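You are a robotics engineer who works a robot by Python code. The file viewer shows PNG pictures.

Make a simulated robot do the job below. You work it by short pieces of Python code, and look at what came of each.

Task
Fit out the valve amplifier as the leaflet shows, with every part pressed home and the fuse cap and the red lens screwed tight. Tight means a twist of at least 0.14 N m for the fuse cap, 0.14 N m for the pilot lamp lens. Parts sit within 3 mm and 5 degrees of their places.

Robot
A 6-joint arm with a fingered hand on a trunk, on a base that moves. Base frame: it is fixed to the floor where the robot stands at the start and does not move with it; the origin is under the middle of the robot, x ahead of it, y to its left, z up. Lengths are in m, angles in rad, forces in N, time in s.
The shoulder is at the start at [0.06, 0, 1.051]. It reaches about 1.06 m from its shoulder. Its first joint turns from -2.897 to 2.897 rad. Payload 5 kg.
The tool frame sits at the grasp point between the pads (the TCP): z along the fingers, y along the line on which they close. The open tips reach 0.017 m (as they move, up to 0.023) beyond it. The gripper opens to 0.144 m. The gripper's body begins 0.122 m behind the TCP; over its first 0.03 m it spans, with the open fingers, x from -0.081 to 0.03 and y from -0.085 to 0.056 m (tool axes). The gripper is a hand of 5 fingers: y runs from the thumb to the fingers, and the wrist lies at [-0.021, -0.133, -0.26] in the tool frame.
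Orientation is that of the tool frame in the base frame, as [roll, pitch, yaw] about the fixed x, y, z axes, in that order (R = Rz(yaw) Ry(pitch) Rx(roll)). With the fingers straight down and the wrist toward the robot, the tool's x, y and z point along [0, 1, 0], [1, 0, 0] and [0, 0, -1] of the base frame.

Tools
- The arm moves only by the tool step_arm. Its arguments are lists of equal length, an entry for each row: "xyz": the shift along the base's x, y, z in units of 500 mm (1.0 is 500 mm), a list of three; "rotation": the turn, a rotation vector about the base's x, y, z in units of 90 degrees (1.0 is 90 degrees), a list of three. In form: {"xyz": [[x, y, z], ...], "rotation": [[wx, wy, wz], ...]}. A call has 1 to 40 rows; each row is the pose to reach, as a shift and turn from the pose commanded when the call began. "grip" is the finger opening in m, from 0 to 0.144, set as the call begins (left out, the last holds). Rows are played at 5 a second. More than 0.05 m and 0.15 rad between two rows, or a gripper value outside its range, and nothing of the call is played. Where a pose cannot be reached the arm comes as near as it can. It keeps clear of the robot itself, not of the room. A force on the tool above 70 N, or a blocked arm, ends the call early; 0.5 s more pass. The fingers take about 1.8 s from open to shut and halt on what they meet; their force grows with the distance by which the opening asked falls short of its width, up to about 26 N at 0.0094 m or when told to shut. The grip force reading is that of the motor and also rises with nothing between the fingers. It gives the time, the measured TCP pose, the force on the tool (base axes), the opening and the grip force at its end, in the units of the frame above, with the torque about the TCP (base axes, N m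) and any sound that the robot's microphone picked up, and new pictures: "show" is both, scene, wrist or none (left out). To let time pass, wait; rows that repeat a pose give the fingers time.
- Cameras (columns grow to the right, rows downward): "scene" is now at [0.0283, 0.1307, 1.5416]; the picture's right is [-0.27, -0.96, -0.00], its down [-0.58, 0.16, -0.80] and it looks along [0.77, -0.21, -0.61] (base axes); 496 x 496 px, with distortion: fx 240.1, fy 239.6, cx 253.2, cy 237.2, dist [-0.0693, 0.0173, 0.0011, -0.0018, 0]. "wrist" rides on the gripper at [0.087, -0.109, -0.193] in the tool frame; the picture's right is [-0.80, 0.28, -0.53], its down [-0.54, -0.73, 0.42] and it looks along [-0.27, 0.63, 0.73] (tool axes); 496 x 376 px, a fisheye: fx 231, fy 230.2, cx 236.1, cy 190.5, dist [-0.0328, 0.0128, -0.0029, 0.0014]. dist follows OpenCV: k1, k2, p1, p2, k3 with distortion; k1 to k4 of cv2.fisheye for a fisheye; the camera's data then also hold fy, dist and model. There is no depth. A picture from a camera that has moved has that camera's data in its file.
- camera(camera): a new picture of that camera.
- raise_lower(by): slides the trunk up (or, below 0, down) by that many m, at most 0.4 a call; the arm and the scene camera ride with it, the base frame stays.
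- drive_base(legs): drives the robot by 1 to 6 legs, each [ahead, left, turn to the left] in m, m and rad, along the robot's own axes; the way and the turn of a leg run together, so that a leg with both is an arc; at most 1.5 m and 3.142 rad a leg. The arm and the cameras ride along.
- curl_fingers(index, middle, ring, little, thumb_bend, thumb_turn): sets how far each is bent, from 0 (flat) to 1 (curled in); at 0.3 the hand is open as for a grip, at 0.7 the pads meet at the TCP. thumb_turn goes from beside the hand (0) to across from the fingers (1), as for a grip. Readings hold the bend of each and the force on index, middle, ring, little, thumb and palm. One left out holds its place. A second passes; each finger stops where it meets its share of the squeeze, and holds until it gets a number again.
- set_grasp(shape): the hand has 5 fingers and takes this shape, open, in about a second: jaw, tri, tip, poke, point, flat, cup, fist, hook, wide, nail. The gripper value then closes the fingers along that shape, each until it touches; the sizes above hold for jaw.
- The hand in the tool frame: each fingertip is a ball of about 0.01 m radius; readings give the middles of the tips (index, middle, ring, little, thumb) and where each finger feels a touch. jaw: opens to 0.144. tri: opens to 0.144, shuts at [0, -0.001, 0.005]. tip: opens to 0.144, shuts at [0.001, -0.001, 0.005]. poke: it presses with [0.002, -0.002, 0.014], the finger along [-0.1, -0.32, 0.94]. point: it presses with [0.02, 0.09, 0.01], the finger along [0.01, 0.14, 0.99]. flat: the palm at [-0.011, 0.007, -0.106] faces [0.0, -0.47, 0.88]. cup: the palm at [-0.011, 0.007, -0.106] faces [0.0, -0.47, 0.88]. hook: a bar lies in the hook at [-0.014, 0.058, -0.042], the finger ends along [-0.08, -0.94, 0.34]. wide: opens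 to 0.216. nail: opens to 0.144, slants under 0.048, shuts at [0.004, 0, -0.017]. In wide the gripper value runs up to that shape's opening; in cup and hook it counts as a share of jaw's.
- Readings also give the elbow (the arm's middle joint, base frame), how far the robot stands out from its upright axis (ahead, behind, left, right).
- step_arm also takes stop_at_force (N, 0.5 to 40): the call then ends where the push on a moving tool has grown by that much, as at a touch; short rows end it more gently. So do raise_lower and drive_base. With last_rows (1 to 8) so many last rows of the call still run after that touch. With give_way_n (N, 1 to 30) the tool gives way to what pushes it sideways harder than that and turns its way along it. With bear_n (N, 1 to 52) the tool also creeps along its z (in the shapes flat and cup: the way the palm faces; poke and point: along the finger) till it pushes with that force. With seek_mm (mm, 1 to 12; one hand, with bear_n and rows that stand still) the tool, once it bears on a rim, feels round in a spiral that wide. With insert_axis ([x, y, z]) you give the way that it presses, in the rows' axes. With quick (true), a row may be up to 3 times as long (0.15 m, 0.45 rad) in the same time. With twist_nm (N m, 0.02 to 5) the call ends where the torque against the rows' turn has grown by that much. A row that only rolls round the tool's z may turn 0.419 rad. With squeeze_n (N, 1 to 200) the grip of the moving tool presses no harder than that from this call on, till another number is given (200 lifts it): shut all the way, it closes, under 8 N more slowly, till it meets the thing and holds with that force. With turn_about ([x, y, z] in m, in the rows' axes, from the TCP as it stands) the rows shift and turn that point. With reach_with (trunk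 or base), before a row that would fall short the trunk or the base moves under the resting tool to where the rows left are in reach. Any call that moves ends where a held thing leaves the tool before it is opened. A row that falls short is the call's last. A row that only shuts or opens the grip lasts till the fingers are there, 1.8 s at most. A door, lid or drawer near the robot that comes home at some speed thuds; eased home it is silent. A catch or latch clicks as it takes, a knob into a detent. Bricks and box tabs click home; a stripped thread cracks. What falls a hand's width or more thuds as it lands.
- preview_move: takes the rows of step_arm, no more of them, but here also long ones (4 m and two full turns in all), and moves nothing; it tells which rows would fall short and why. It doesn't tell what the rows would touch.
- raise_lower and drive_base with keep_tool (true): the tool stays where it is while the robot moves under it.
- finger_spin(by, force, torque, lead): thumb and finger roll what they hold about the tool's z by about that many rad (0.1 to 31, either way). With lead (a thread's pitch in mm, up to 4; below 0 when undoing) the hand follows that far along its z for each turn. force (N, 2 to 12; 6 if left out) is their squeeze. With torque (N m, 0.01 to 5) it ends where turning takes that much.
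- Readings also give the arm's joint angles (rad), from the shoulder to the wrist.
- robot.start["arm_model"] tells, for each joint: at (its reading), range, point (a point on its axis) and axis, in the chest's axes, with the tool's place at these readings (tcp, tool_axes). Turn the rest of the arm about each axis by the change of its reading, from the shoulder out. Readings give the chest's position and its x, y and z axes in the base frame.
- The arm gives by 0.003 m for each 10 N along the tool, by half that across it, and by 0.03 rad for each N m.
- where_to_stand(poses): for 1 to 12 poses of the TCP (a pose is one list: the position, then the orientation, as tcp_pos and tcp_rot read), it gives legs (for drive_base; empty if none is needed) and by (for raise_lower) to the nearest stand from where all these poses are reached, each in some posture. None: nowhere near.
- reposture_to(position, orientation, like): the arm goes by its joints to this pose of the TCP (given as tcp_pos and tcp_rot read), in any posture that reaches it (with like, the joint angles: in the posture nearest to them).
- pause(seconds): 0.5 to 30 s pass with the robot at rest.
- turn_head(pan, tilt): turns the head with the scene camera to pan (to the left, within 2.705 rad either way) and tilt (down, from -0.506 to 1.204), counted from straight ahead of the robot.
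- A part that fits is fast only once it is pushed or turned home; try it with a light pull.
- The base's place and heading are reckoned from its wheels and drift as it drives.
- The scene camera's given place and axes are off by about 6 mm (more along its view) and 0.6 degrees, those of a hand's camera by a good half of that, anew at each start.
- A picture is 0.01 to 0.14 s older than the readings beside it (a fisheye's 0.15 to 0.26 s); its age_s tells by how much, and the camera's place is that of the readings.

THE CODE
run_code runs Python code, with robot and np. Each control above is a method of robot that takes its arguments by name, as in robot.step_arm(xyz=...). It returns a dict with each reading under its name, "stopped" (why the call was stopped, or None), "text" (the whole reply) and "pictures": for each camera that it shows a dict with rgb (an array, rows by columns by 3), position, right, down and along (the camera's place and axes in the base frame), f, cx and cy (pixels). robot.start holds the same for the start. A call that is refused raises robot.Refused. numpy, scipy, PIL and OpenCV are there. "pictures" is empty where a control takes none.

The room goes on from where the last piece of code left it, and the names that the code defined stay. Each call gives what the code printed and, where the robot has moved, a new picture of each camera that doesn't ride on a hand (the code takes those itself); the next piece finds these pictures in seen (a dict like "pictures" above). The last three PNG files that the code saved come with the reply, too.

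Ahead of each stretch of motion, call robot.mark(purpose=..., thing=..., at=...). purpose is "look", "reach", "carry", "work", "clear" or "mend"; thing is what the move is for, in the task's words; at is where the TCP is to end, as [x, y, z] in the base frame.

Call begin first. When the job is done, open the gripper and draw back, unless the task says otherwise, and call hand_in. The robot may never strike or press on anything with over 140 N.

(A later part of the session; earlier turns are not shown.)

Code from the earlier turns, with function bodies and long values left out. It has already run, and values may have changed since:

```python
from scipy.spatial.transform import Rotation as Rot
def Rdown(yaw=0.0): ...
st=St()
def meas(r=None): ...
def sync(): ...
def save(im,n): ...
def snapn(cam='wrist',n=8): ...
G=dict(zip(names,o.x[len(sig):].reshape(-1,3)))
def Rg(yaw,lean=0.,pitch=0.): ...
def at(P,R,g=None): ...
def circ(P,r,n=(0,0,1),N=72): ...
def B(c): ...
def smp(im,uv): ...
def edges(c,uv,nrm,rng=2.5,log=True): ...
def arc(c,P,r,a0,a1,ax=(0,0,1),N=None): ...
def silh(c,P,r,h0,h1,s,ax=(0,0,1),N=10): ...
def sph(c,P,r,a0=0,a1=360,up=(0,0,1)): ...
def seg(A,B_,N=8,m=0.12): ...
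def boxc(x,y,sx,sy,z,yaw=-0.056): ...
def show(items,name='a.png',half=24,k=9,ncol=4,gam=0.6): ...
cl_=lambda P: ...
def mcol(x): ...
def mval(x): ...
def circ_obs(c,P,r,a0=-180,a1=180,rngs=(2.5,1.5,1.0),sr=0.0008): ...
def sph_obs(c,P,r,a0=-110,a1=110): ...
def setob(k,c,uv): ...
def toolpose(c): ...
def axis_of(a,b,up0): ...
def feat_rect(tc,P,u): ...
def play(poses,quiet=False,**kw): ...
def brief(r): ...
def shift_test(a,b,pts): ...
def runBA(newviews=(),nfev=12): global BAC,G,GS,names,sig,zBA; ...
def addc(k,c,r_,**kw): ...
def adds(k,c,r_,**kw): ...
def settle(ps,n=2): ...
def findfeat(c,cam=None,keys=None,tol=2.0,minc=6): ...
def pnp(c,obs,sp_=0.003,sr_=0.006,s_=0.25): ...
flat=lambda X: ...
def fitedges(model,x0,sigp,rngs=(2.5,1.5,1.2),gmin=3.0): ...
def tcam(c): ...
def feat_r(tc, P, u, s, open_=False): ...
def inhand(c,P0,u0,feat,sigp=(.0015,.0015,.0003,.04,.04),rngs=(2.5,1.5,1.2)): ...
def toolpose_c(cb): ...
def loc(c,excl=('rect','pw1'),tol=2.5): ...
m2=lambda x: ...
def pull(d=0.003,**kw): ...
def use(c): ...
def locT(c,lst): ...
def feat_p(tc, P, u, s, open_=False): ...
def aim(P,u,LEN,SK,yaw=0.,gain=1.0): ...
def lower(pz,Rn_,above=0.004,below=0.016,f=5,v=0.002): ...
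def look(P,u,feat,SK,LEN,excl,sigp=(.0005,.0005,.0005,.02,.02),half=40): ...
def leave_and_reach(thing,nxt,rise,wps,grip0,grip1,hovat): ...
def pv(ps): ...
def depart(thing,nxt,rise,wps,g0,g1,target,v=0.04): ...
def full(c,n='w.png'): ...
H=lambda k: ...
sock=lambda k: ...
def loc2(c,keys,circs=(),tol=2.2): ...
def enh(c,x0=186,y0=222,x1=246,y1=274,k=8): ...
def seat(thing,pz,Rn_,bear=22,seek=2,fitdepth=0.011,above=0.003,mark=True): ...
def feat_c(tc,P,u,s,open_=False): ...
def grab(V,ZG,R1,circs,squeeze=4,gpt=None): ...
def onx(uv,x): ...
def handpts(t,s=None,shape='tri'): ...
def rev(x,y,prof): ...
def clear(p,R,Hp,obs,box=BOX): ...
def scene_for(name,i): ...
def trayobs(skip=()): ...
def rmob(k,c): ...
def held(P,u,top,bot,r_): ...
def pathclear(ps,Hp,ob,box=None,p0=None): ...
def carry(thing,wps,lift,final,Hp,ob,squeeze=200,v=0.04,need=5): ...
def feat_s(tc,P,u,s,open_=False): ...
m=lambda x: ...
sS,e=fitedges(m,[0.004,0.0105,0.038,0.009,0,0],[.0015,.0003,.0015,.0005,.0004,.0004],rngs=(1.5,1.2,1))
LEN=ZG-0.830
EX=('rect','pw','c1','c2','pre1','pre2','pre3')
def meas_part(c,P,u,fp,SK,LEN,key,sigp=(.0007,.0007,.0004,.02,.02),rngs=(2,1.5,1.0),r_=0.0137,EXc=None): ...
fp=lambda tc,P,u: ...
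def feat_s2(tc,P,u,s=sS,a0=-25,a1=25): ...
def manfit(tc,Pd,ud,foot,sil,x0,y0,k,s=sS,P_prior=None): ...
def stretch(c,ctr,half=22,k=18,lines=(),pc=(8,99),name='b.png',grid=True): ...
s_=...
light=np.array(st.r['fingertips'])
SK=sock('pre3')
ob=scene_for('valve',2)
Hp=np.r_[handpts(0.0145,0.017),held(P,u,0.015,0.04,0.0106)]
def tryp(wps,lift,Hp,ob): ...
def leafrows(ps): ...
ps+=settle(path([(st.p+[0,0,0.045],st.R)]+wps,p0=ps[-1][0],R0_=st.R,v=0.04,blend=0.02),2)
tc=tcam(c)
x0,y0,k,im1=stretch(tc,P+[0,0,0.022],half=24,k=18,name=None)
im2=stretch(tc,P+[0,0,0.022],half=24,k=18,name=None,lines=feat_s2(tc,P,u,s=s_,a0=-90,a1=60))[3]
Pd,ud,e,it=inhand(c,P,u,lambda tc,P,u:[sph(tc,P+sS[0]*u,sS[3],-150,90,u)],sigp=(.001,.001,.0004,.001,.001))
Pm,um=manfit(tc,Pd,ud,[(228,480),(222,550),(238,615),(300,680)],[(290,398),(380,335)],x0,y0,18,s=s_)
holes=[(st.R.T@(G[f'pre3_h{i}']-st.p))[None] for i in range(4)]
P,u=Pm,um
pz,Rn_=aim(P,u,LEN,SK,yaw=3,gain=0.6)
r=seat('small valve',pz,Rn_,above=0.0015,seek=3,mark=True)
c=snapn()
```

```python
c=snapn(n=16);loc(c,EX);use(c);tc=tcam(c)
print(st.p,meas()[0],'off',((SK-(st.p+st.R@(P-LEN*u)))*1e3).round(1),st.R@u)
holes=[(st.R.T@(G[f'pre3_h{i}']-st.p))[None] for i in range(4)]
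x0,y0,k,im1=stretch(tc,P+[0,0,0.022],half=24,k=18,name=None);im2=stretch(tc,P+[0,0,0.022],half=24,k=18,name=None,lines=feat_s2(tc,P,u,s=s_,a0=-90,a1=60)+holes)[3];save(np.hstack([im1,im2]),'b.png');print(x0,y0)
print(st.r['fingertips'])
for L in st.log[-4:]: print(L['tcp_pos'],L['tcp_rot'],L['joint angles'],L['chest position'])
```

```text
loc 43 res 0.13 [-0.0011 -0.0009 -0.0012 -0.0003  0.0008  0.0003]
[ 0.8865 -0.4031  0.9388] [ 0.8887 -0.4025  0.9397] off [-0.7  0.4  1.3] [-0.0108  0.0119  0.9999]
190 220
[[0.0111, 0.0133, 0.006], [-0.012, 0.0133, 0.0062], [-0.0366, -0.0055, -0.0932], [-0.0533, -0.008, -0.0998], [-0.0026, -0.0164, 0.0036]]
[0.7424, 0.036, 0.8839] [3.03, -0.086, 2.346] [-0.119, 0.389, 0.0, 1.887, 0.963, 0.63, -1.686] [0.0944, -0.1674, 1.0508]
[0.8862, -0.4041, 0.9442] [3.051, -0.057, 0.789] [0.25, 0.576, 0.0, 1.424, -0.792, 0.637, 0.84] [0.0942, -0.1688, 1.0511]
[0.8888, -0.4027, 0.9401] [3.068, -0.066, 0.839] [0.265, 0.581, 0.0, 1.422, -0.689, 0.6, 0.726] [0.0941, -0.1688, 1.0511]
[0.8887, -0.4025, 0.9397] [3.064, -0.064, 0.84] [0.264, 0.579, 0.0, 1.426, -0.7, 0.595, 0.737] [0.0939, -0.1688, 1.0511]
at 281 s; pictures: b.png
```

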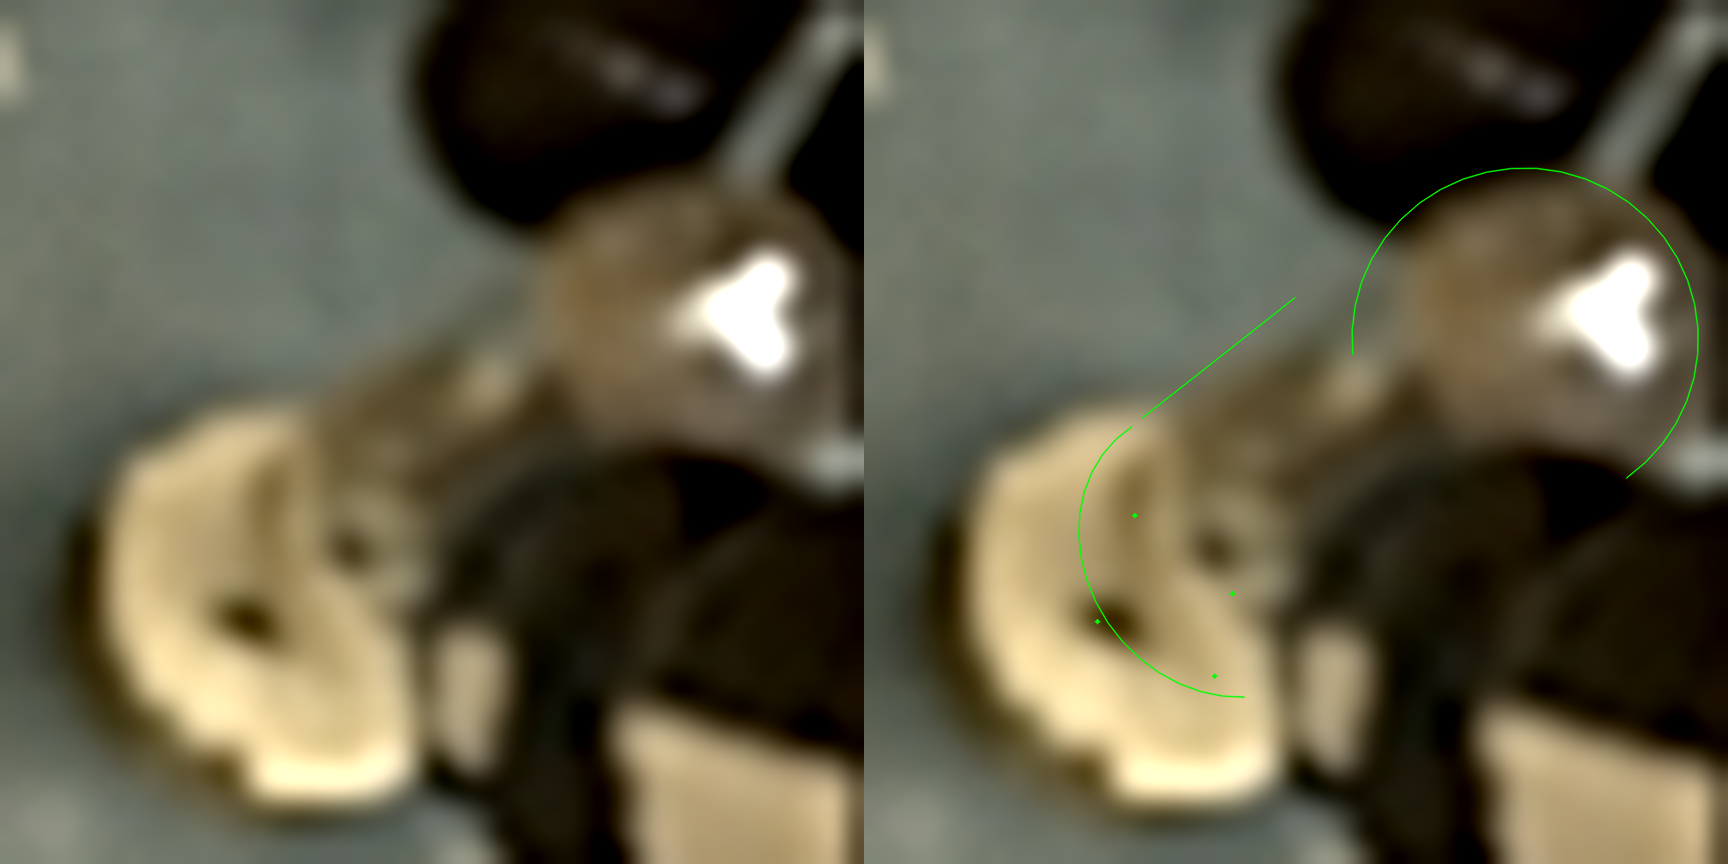

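```python
Pd,ud,e,it=inhand(c,P,u,lambda tc,P,u:[sph(tc,P+sS[0]*u,sS[3],-150,90,u)],sigp=(.001,.001,.0004,.001,.001));print(Pd,ud)
Pm,um=manfit(tc,Pd,ud,[(283,435),(255,490),(255,560),(282,625)],[(340,380),(420,330)],x0,y0,18,s=s_)
print(Pm,um,((SK-(st.p+st.R@(Pm-LEN*um)))*1e3).round(1),st.R@um)
P,u=(P+Pm)/2,(u+um)/2;u/=np.linalg.norm(u)
pz,Rn_=aim(P,u,LEN,SK,yaw=-3,gain=0.4)
robot.mark(purpose='mend',thing='small valve',at=list(map(float,pz+[0,0,0.002])))
r=play(settle([(st.p+[0,0,0.003],st.R),(pz+[0,0,0.003],Rn_)],2))
c=snapn(n=16);loc(c,EX);use(c);tc=tcam(c)
print(st.p,meas()[0],'off',((SK-(st.p+st.R@(P-LEN*u)))*1e3).round(1),st.R@u)
holes=[(st.R.T@(G[f'pre3_h{i}']-st.p))[None] for i in range(4)]
x0,y0,k,im1=stretch(tc,P+[0,0,0.022],half=24,k=18,name=None);im2=stretch(tc,P+[0,0,0.022],half=24,k=18,name=None,lines=feat_s2(tc,P,u,s=s_,a0=-90,a1=60)+holes)[3];save(np.hstack([im1,im2]),'b.png');print(x0,y0,st.r['fingertips'])
```

```text
[0.0002 0.0006 0.0057] [ 0.0654  0.0613 -0.996 ]
[ 0.06  0.17  0.14 -0.1   0.37 -0.09 -0.4  -0.13]
[0.0001 0.0007 0.0057] [ 0.0779  0.0216 -0.9967] [-0.9  3.4  1.3] [-0.0319  0.0477  0.9984]
stopped: None | time_s=282.1 tcp_pos=[0.8863, -0.3993, 0.9418] tcp_rot=[3.081, -0.069, 0.785] force=[-0.2, -0.8, -0.7] mean force=[-0.05, -0.31, -0.12] wrist_torque=[0.0, 0.02, 0.02] width=0.0079 gripper_force=25.8 finger forces=[22.2, 11.9, 0.0, 0.1, 23.3, 0.0]
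    touch : [[0.0073, 0.0087, 0.0043], [-0.0075, 0.0078, 0.0057], None, None, [-0.001, -0.0087, 0.0055]]
loc 44 res 0.1 [ 0.0002 -0.0002 -0.0013  0.0004 -0.0004 -0.0019]
[ 0.8862 -0.3991  0.9406] [ 0.8863 -0.3993  0.9418] off [ 0.  -2.7 -0.4] [-0.0121  0.0162  0.9998]
191 220 [[0.0111, 0.0133, 0.006], [-0.012, 0.0133, 0.0062], [-0.0366, -0.0055, -0.0932], [-0.0533, -0.008, -0.0998], [-0.0026, -0.0164, 0.0036]]
at 282 s; pictures: scene, b.png
```

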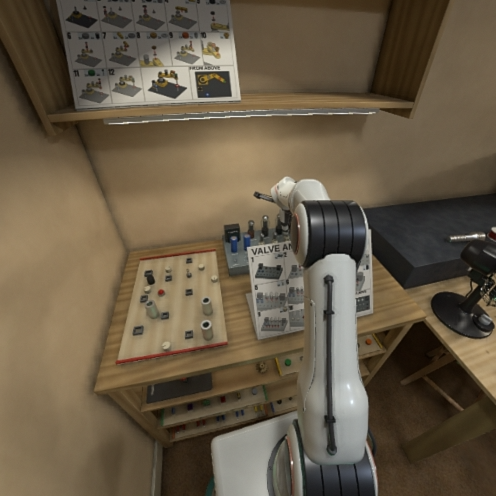

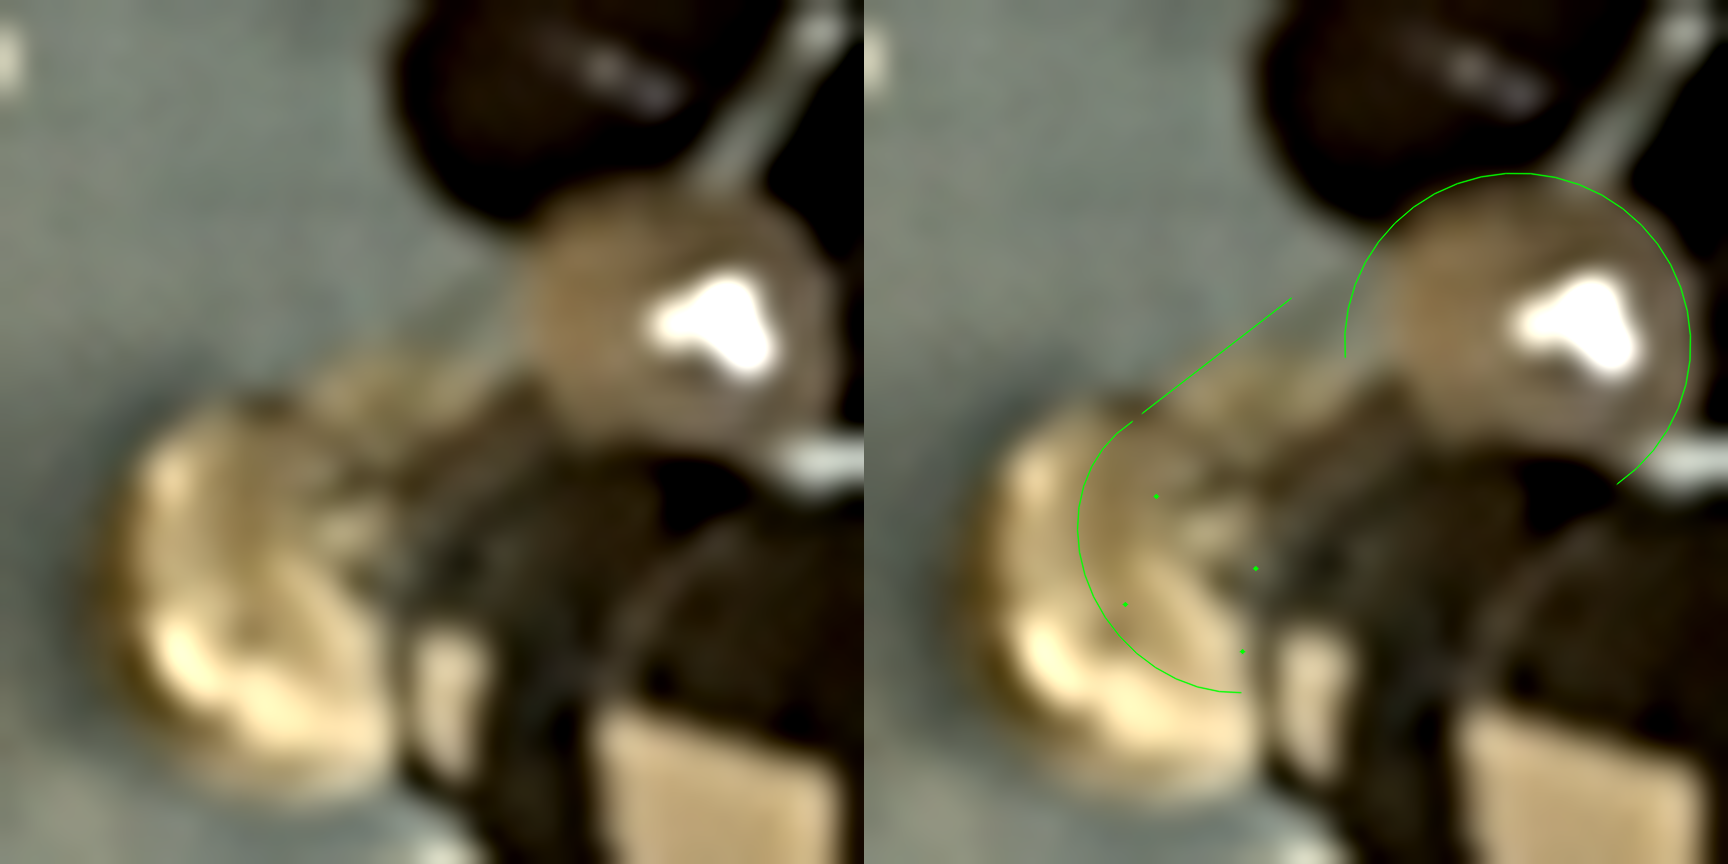

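```python
def nudge(d,yaw=0.,R=None):
    R_=Rot.from_euler('z',yaw,degrees=True).as_matrix()@st.R if R is None else R
    return play(settle([(st.p+np.array(d),R_)],2))
def lookv(key):
    global c,tc,x0,y0
    c=snapn(n=16);loc(c,EX);use(c);tc=tcam(c)
    print(st.p,meas()[0],'off',((SK-(st.p+st.R@(P-LEN*u)))*1e3).round(1),st.R@u)
    holes=[(st.R.T@(G[f'{key}_h{i}']-st.p))[None] for i in range(4)]
    x0,y0,k,im1=stretch(tc,P+[0,0,0.022],half=24,k=18,name=None);im2=stretch(tc,P+[0,0,0.022],half=24,k=18,name=None,lines=feat_s2(tc,P,u,s=s_,a0=-90,a1=60)+holes)[3];save(np.hstack([im1,im2]),'b.png');print(x0,y0,st.r['fingertips'])
nudge([0,-0.0024,0.0005]);lookv('pre3')
```

```text
stopped: None | time_s=283.0 tcp_pos=[0.886, -0.4011, 0.9397] tcp_rot=[3.081, -0.069, 0.785] force=[0.2, 0.1, -0.2] mean force=[-0.17, -0.34, -0.61] wrist_torque=[0.01, 0.05, 0.02] width=0.0075 gripper_force=26.1 finger forces=[21.2, 8.5, 0.0, 0.1, 23.2, 0.0]
    touch : [[0.0067, 0.0074, 0.0042], [-0.0075, 0.0069, 0.0064], None, None, [0.0001, -0.0097, 0.0057]]
loc 44 res 0.09 [ 0.     -0.0005 -0.0001 -0.     -0.0002 -0.0001]
[ 0.8856 -0.4013  0.9406] [ 0.886  -0.4011  0.9397] off [ 0.6 -0.5 -0.5] [-0.0113  0.0159  0.9998]
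191 220 [[0.0111, 0.0133, 0.006], [-0.0146, 0.0112, 0.0051], [-0.0366, -0.0055, -0.0932], [-0.0533, -0.008, -0.0998], [0.0005, -0.0186, 0.0039]]
at 283 s; pictures: scene, b.png
```

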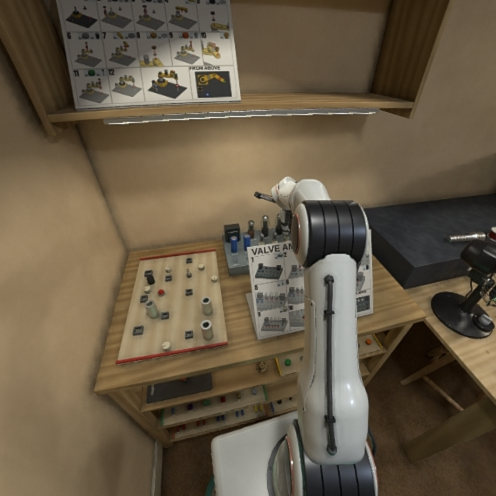

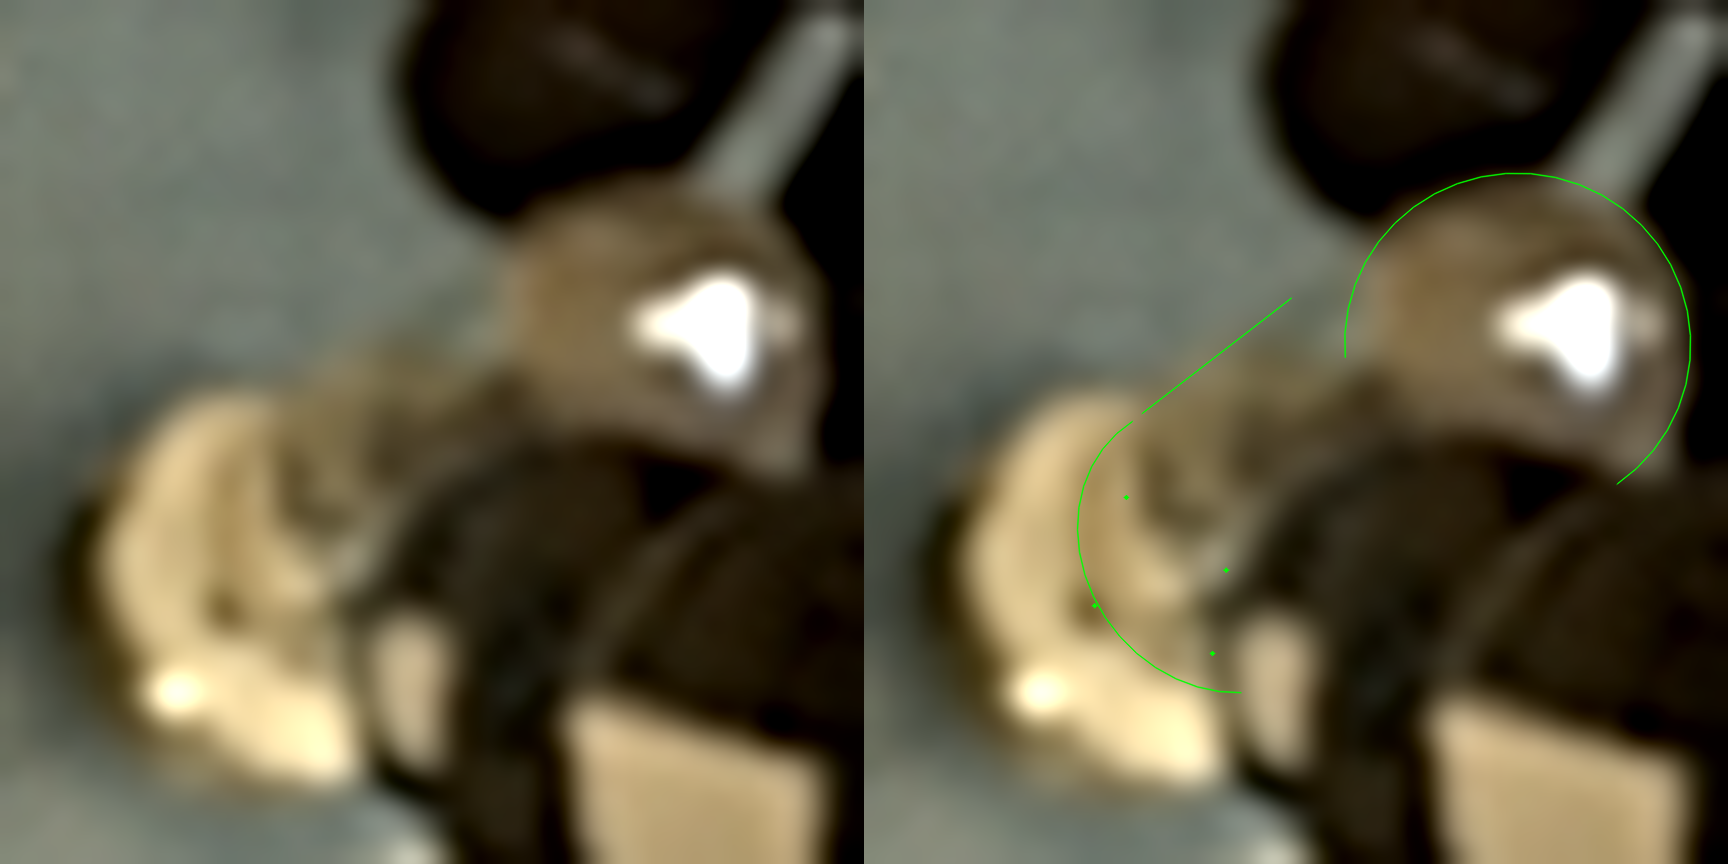

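```python
pz=st.p+[0.0004,-0.0006,-0.0005];Rn_=st.R.copy()
r=seat('small valve',pz,Rn_,above=0.0003,seek=2.5,mark=True)
print(Rot.from_matrix(st.R@Rdown(0).T).as_euler('ZXY',degrees=True));lookv('pre3')
```

```text
stopped: stopped in row 5: the force on the tool changed by as much as was asked; the commanded pose now lies on the row's line, as far along as the tool got | time_s=284.5 tcp_pos=[0.8848, -0.4026, 0.9392] tcp_rot=[3.081, -0.069, 0.785] force=[-1.3, 0.4, 0.9] wrist_torque=[-0.01, 0.04, -0.02] width=0.0066 gripper_force=26.0 finger forces=[15.1, 6.0, 0.1, 0.0, 22.2, 0.0]
    touch : [[0.0108, 0.0063, 0.0055], [-0.008, 0.0058, 0.006], None, None, [0.0003, -0.01, 0.0047]]
depth mm 0.9 side [-1.2 -0.7]
stopped: None | time_s=301.3 tcp_pos=[0.8871, -0.4028, 0.9372] tcp_rot=[3.077, -0.067, 0.783] force=[-0.5, -1.8, 5.4] mean force=[-0.46, -0.7, 4.94] wrist_torque=[-0.08, 0.02, -0.13] width=0.0075 gripper_force=27.0 finger forces=[19.2, 12.7, 0.0, 0.1, 22.6, 0.0]
    touch : [[0.0081, 0.0083, 0.0049], [-0.0073, 0.0083, 0.0091], None, None, [0.0008, -0.0095, 0.0051]]
    the tool went since the first touch : [0.0007, 0.0002, -0.0006]
took 16.8 depth 2.9 turn [-0.2 -0.1 -0.2]
[-45.1374   3.8388  -3.7009]
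loc 43 res 0.1 [ 0.0002  0.0003 -0.0007  0.001  -0.0003 -0.0012]
[ 0.8871 -0.4022  0.9375] [ 0.8871 -0.4028  0.9372] off [-1.   0.5  2.6] [-0.0137  0.0188  0.9997]
191 220 [[0.0116, 0.0137, 0.0058], [-0.0132, 0.0123, 0.0057], [-0.0366, -0.0055, -0.0932], [-0.0533, -0.008, -0.0998], [-0.0012, -0.0174, 0.0036]]
at 301 s; pictures: scene, b.png
```

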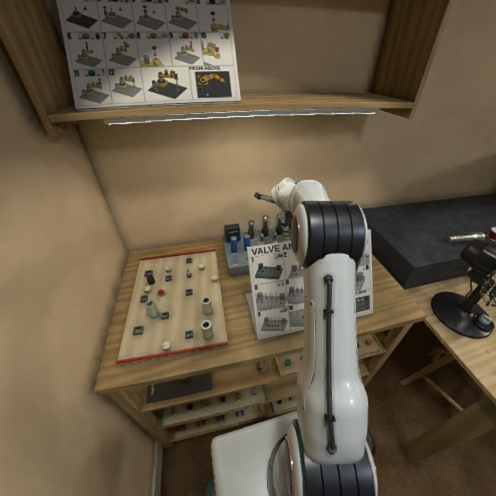

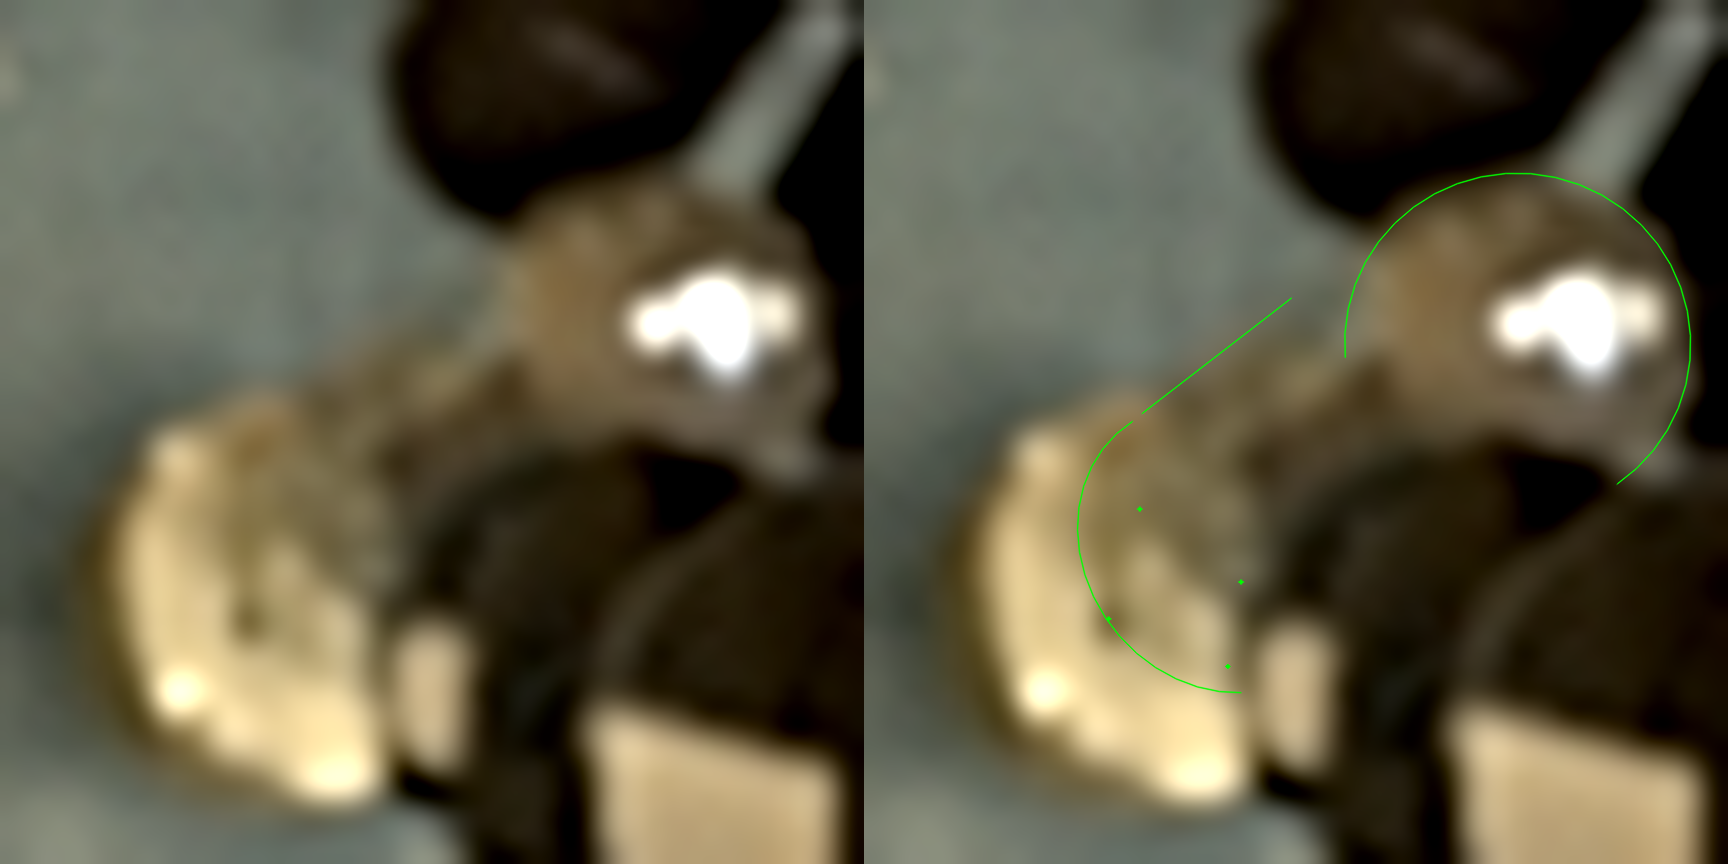

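```python
def sweep(axis_xy,angles,bear=4,drop=0.0025,step=1.5,shift=(0,0,0)):
    """turn about a vertical axis while bearing lightly; ends when the tool sinks"""
    z0=meas()[0][2];cur=0.;A=np.r_[axis_xy,0];first=True
    for a in angles:
        n=max(1,int(np.ceil(abs(a-cur)/step)));ps=[]
        for i in range(1,n+1):
            Rz=Rot.from_euler('z',(a-cur)*i/n,degrees=True).as_matrix();ps.append((A+Rz@(st.p-A)+(np.array(shift)*i/n if first else 0),Rz@st.R))
        r=play(ps,quiet=True,bear_n=bear,insert_axis=[0,0,-1]);cur=a;first=False
        d=z0-meas()[0][2];print(a,'sank',round(d*1e3,1),r['tcp_pos'],r['force'],r['wrist_torque'],r['stopped'],r.get('heard'))
        if d>drop or r['stopped']: return a
    return None
sync();robot.mark(purpose='work',thing='small valve',at=list(map(float,st.p-[0,0,0.009])))
res=sweep(SK[:2],[4,8],shift=(-0.0005,0.0005,0));print(res);lookv('pre3')
```

```text
4 sank 0.0 [0.8868, -0.4025, 0.9372] [0.9, -1.3, 3.7] [-0.05, -0.02, -0.21] None None
8 sank -0.2 [0.8866, -0.4029, 0.9374] [0.5, -1.8, 3.3] [-0.09, -0.05, -0.24] None None
None
loc 44 res 0.17 [ 0.0014  0.0006 -0.0005 -0.0002 -0.0015 -0.0072]
[ 0.887  -0.4021  0.9375] [ 0.8866 -0.4029  0.9374] off [-1.   0.1  2.7] [-0.0162  0.0157  0.9997]
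191 220 [[0.0116, 0.0137, 0.0058], [-0.013, 0.011, 0.0051], [-0.0366, -0.0055, -0.0932], [-0.0533, -0.008, -0.0998], [-0.0003, -0.0184, 0.004]]
at 303 s; pictures: scene, b.png
```

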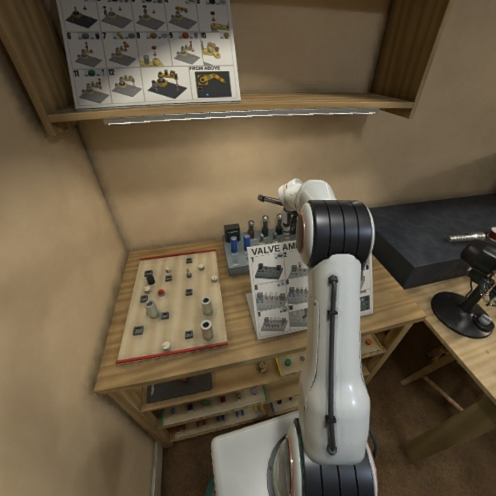

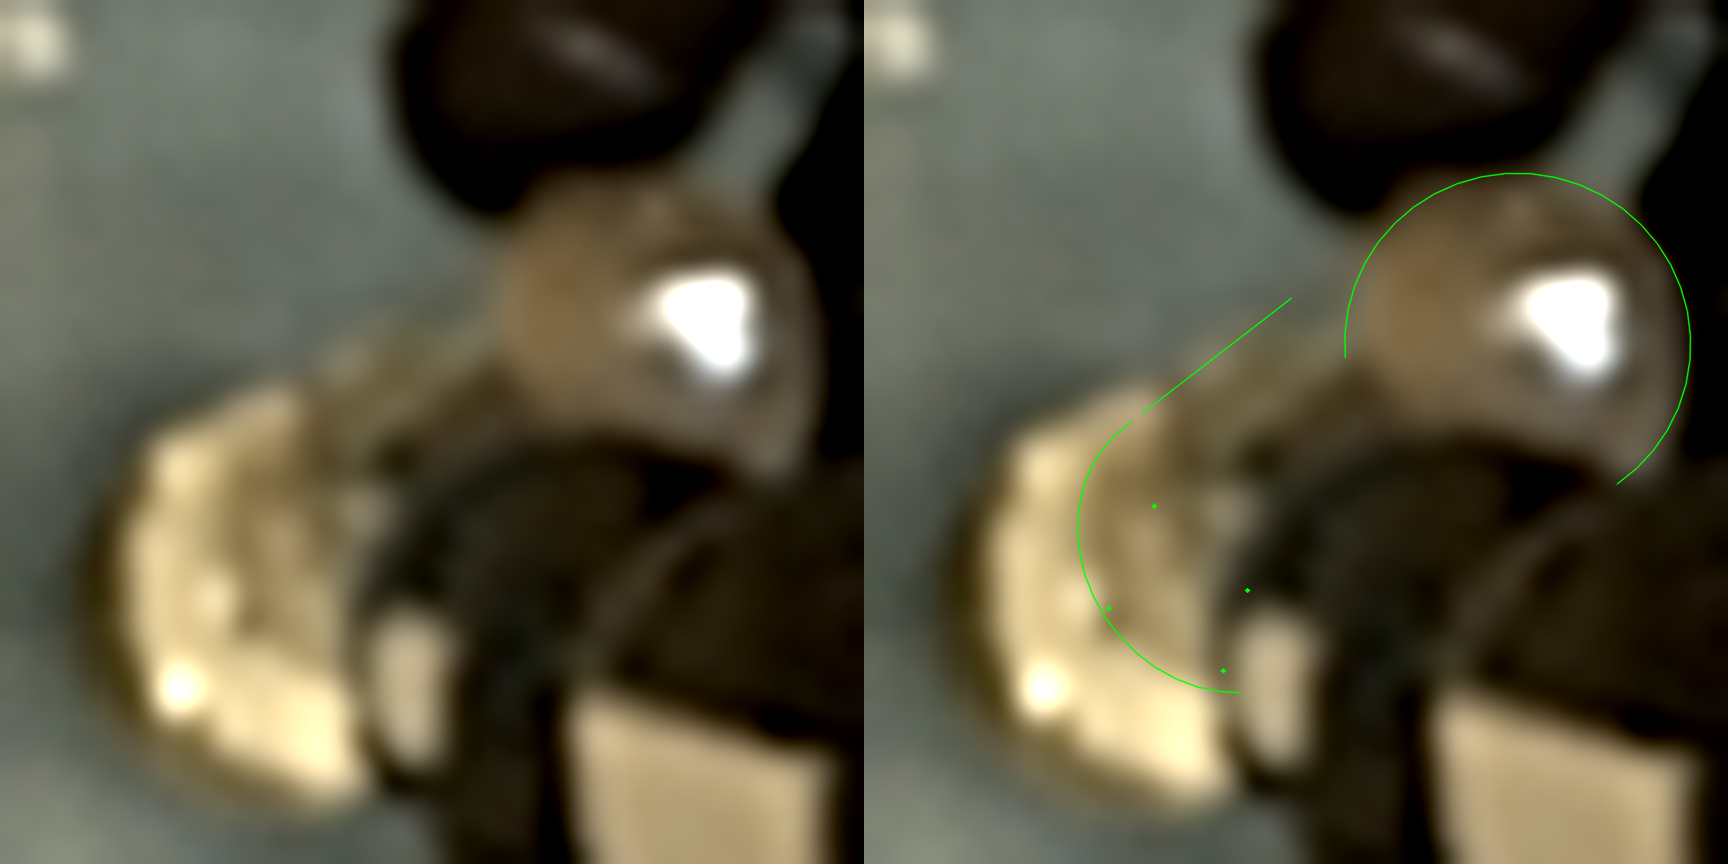

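```python
res=sweep(SK[:2],[-7,-11],step=2.5);print(res,Rot.from_matrix(st.R@Rdown(0).T).as_euler('ZXY',degrees=True));lookv('pre3')
```

```text
-7 sank -1.3 [0.886, -0.402, 0.9387] [0.9, -0.9, 3.5] [-0.06, -0.05, -0.12] None None
-11 sank -0.5 [0.8869, -0.4007, 0.9379] [-1.1, -2.1, 4.0] [-0.1, -0.01, -0.11] None None
None [-48.7935   3.9681  -3.6695]
loc 33 res 0.28 [-0.0022 -0.0015 -0.0004  0.0007  0.0022  0.0149]
[ 0.8859 -0.4017  0.9377] [ 0.8869 -0.4007  0.9379] off [0.2 0.1 2.5] [-0.0121  0.0191  0.9997]
191 220 [[0.0116, 0.0137, 0.0058], [-0.0128, 0.0115, 0.0067], [-0.0366, -0.0055, -0.0932], [-0.0533, -0.008, -0.0998], [-0.0024, -0.0169, 0.0038]]
at 305 s; pictures: scene, b.png
```

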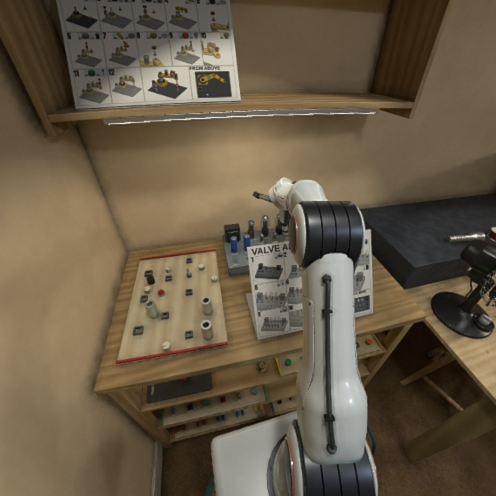

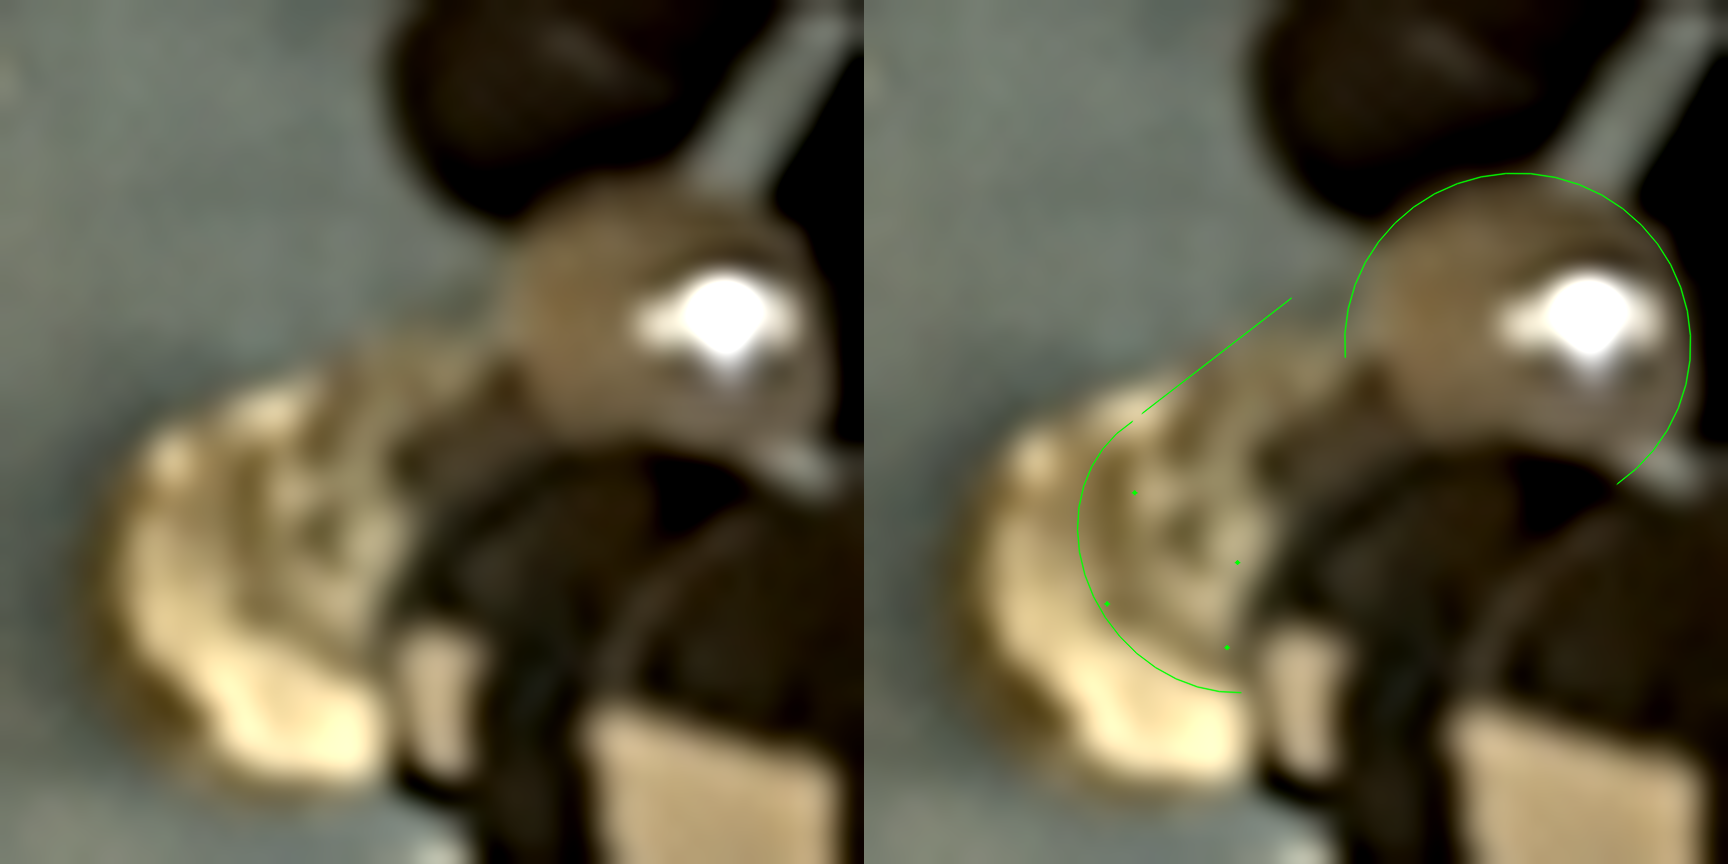

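```python
sync()
res=sweep(SK[:2],[-2,-4],bear=14,step=0.7,shift=(0,-0.0005,0));print(res,Rot.from_matrix(st.R@Rdown(0).T).as_euler('ZXY',degrees=True),st.r['touch'],st.r['finger forces']);lookv('pre3')
```

```text
-2 sank 3.9 [0.8874, -0.4014, 0.934] [-1.4, -0.8, 6.8] [-0.09, 0.01, -0.04] None None
-2 [-50.0022   3.9534  -3.8155] [[0.0079, 0.0075, 0.0049], [-0.0074, 0.0081, 0.0101], None, None, [0.0002, -0.0102, 0.0047]] [18.5, 13.0, 0.0, 0.0, 22.5, 0.1]
loc 38 res 0.08 [ 0.0005 -0.0003 -0.0005  0.0005 -0.0005  0.0009]
[ 0.8875 -0.4015  0.9332] [ 0.8874 -0.4014  0.934 ] off [-1.3 -0.3  6.9] [-0.0114  0.016   0.9998]
191 220 [[0.0116, 0.0137, 0.0058], [-0.0128, 0.0115, 0.0067], [-0.0366, -0.0055, -0.0932], [-0.0533, -0.008, -0.0998], [-0.0024, -0.0169, 0.0038]]
at 306 s; pictures: scene, b.png
```

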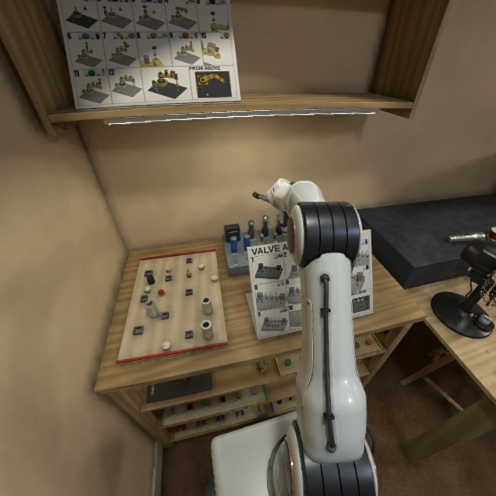

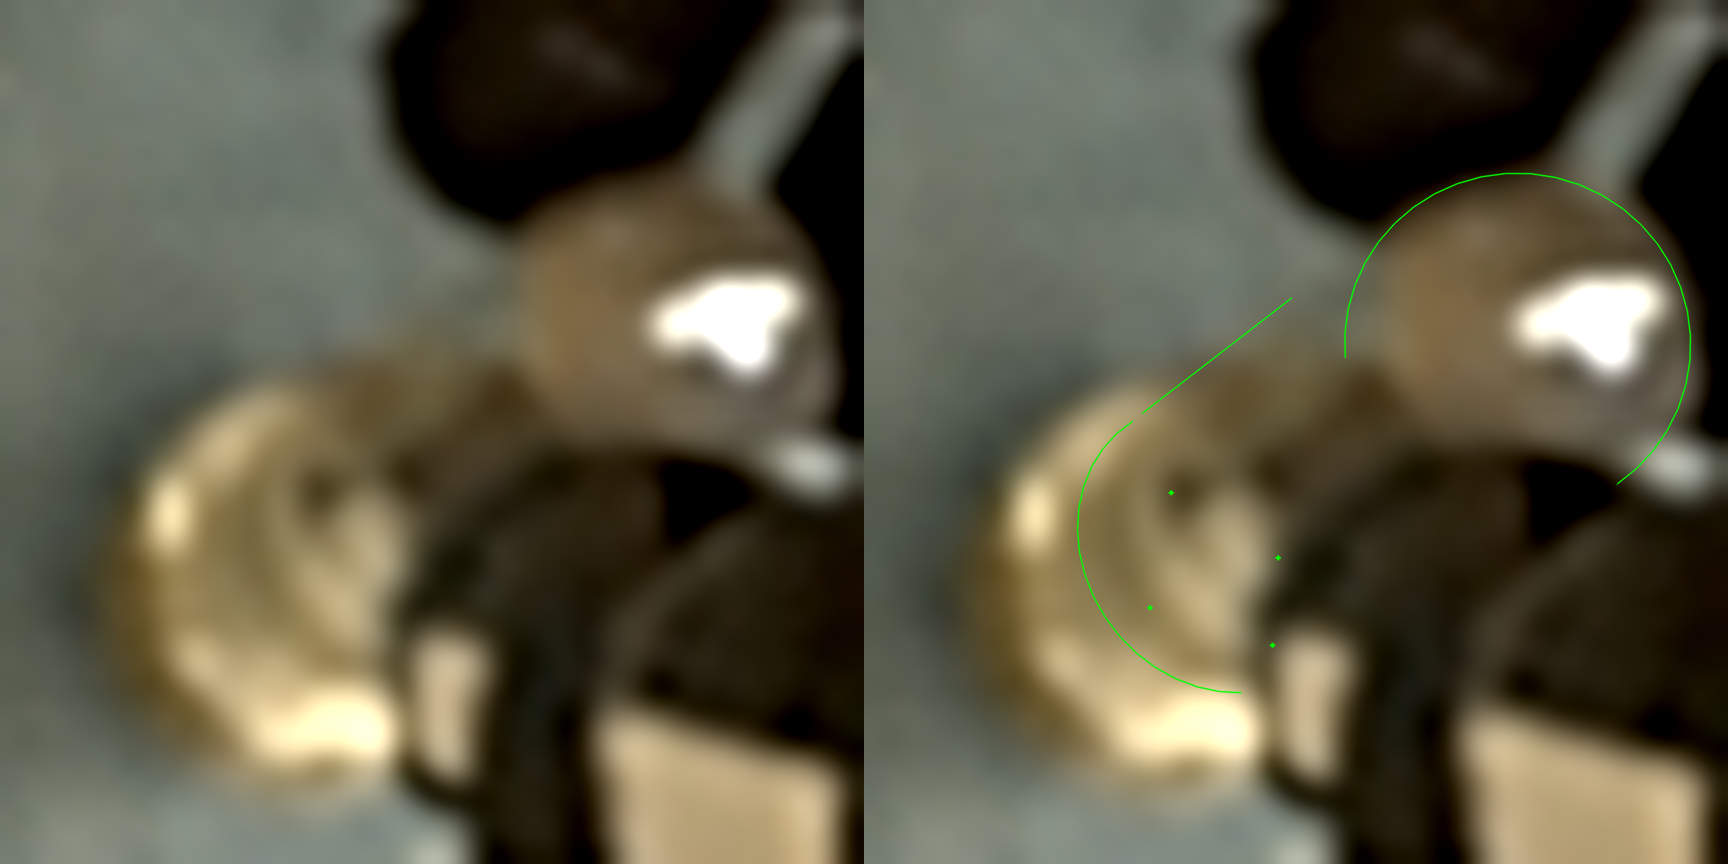

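```python
sync();r=play([(st.p,st.R)]*6,bear_n=22,insert_axis=[0,0,-1]);lookv('pre3')
```

```text
stopped: None | time_s=307.6 tcp_pos=[0.8869, -0.4028, 0.9271] tcp_rot=[3.074, -0.076, 0.694] force=[-3.8, 0.0, 21.2] mean force=[-2.01, -1.42, 15.01] wrist_torque=[-0.01, -0.01, -0.08] width=0.0082 gripper_force=26.3 finger forces=[15.6, 17.4, 0.1, 0.0, 27.8, 0.1]
    touch : [[0.0092, 0.0083, 0.0048], [-0.0073, 0.008, 0.0101], None, None, [-0.0004, -0.009, 0.0044]]
    heard : snap
loc 37 res 0.1 [ 0.0009  0.0003 -0.0003  0.0005 -0.0008 -0.0004]
[ 0.8872 -0.402   0.9268] [ 0.8869 -0.4028  0.9271] off [-1.5  0.4 13.3] [-0.0205  0.0177  0.9996]
191 220 [[0.0127, 0.0145, 0.0058], [-0.013, 0.0129, 0.0053], [-0.0366, -0.0055, -0.0932], [-0.0533, -0.008, -0.0998], [-0.0011, -0.0177, 0.0038]]
at 308 s; pictures: scene, b.png
```

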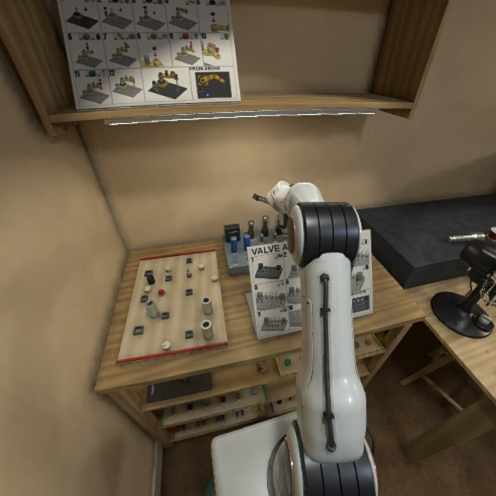

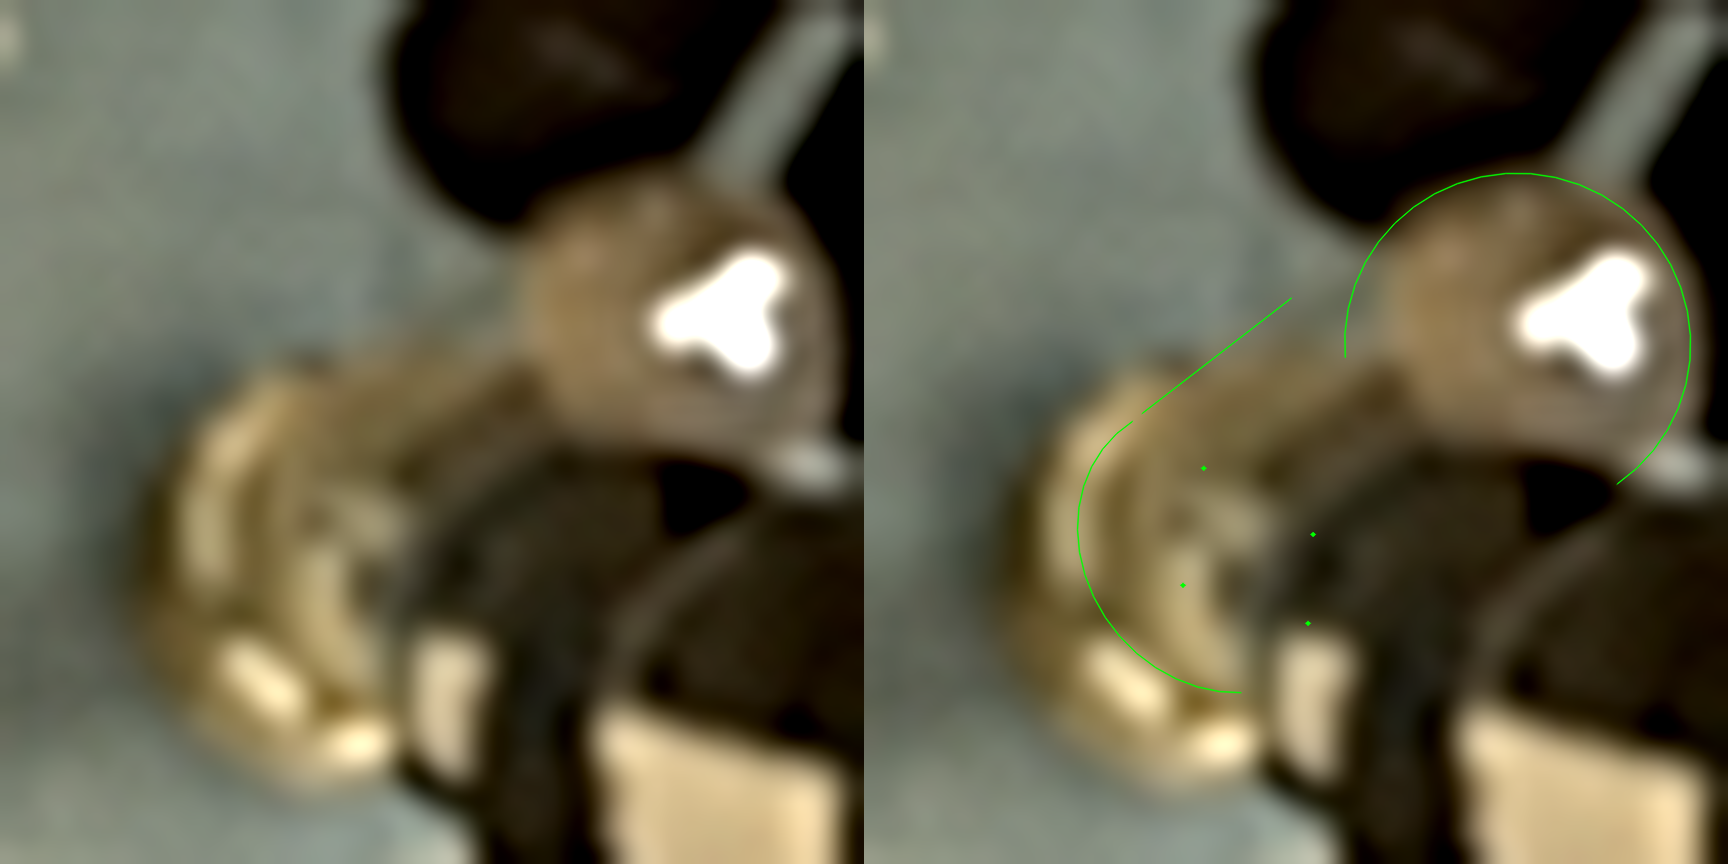

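```python
r=pull(0.0085)
for i,kk in enumerate(('pre1','pre2','pre3')):
    ob=scene_for('can',i)
    for lean,pitch in((3,4),(6,6),(10,8)):
        o=[]
        for yaw in range(-100,31,6):
            R_=Rg(yaw,lean,pitch);p_,_=at([*sock(kk)[:2],0.934],R_)
            o.append((yaw,)+tuple(round(float(clear(p_,R_,handpts(t,t+0.003),ob)[0]*1e3)) for t in(0.022,0.027)))
        print(kk,lean,pitch,sorted(o,key=lambda a:-a[2])[:5])
```

```text
pull None [0.8869, -0.4027, 0.9275] [-3.11, -2.76, 10.11] [-3.5, -2.1, 10.4] None
pre1 3 4 [(14, 10, 6), (20, 10, 6), (-58, 7, 5), (8, 6, 4), (-64, 5, 3)]
pre1 6 6 [(20, 11, 8), (14, 9, 7), (-58, 7, 5), (-52, 8, 5), (-64, 5, 4)]
pre1 10 8 [(20, 10, 9), (-52, 8, 6), (14, 7, 6), (26, 7, 6), (-58, 7, 5)]
pre2 3 4 [(-40, 11, 6), (-58, 7, 5), (-52, 9, 5), (-46, 10, 5), (-34, 8, 4)]
pre2 6 6 [(-52, 9, 7), (-46, 11, 7), (-40, 12, 7), (-34, 9, 6), (-58, 7, 5)]
pre2 10 8 [(-40, 13, 9), (-46, 10, 8), (-52, 8, 7), (-34, 11, 7), (-58, 7, 5)]
pre3 3 4 [(-46, 6, 3), (-52, 3, 1), (-40, 4, 1), (-64, 3, 0), (-58, 2, 0)]
pre3 6 6 [(-46, 7, 4), (-64, 3, 2), (-58, 5, 2), (-52, 5, 2), (-40, 5, 2)]
pre3 10 8 [(-46, 8, 5), (-58, 7, 4), (-52, 7, 4), (-40, 6, 4), (-64, 3, 2)]
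at 309 s; pictures: scene
```

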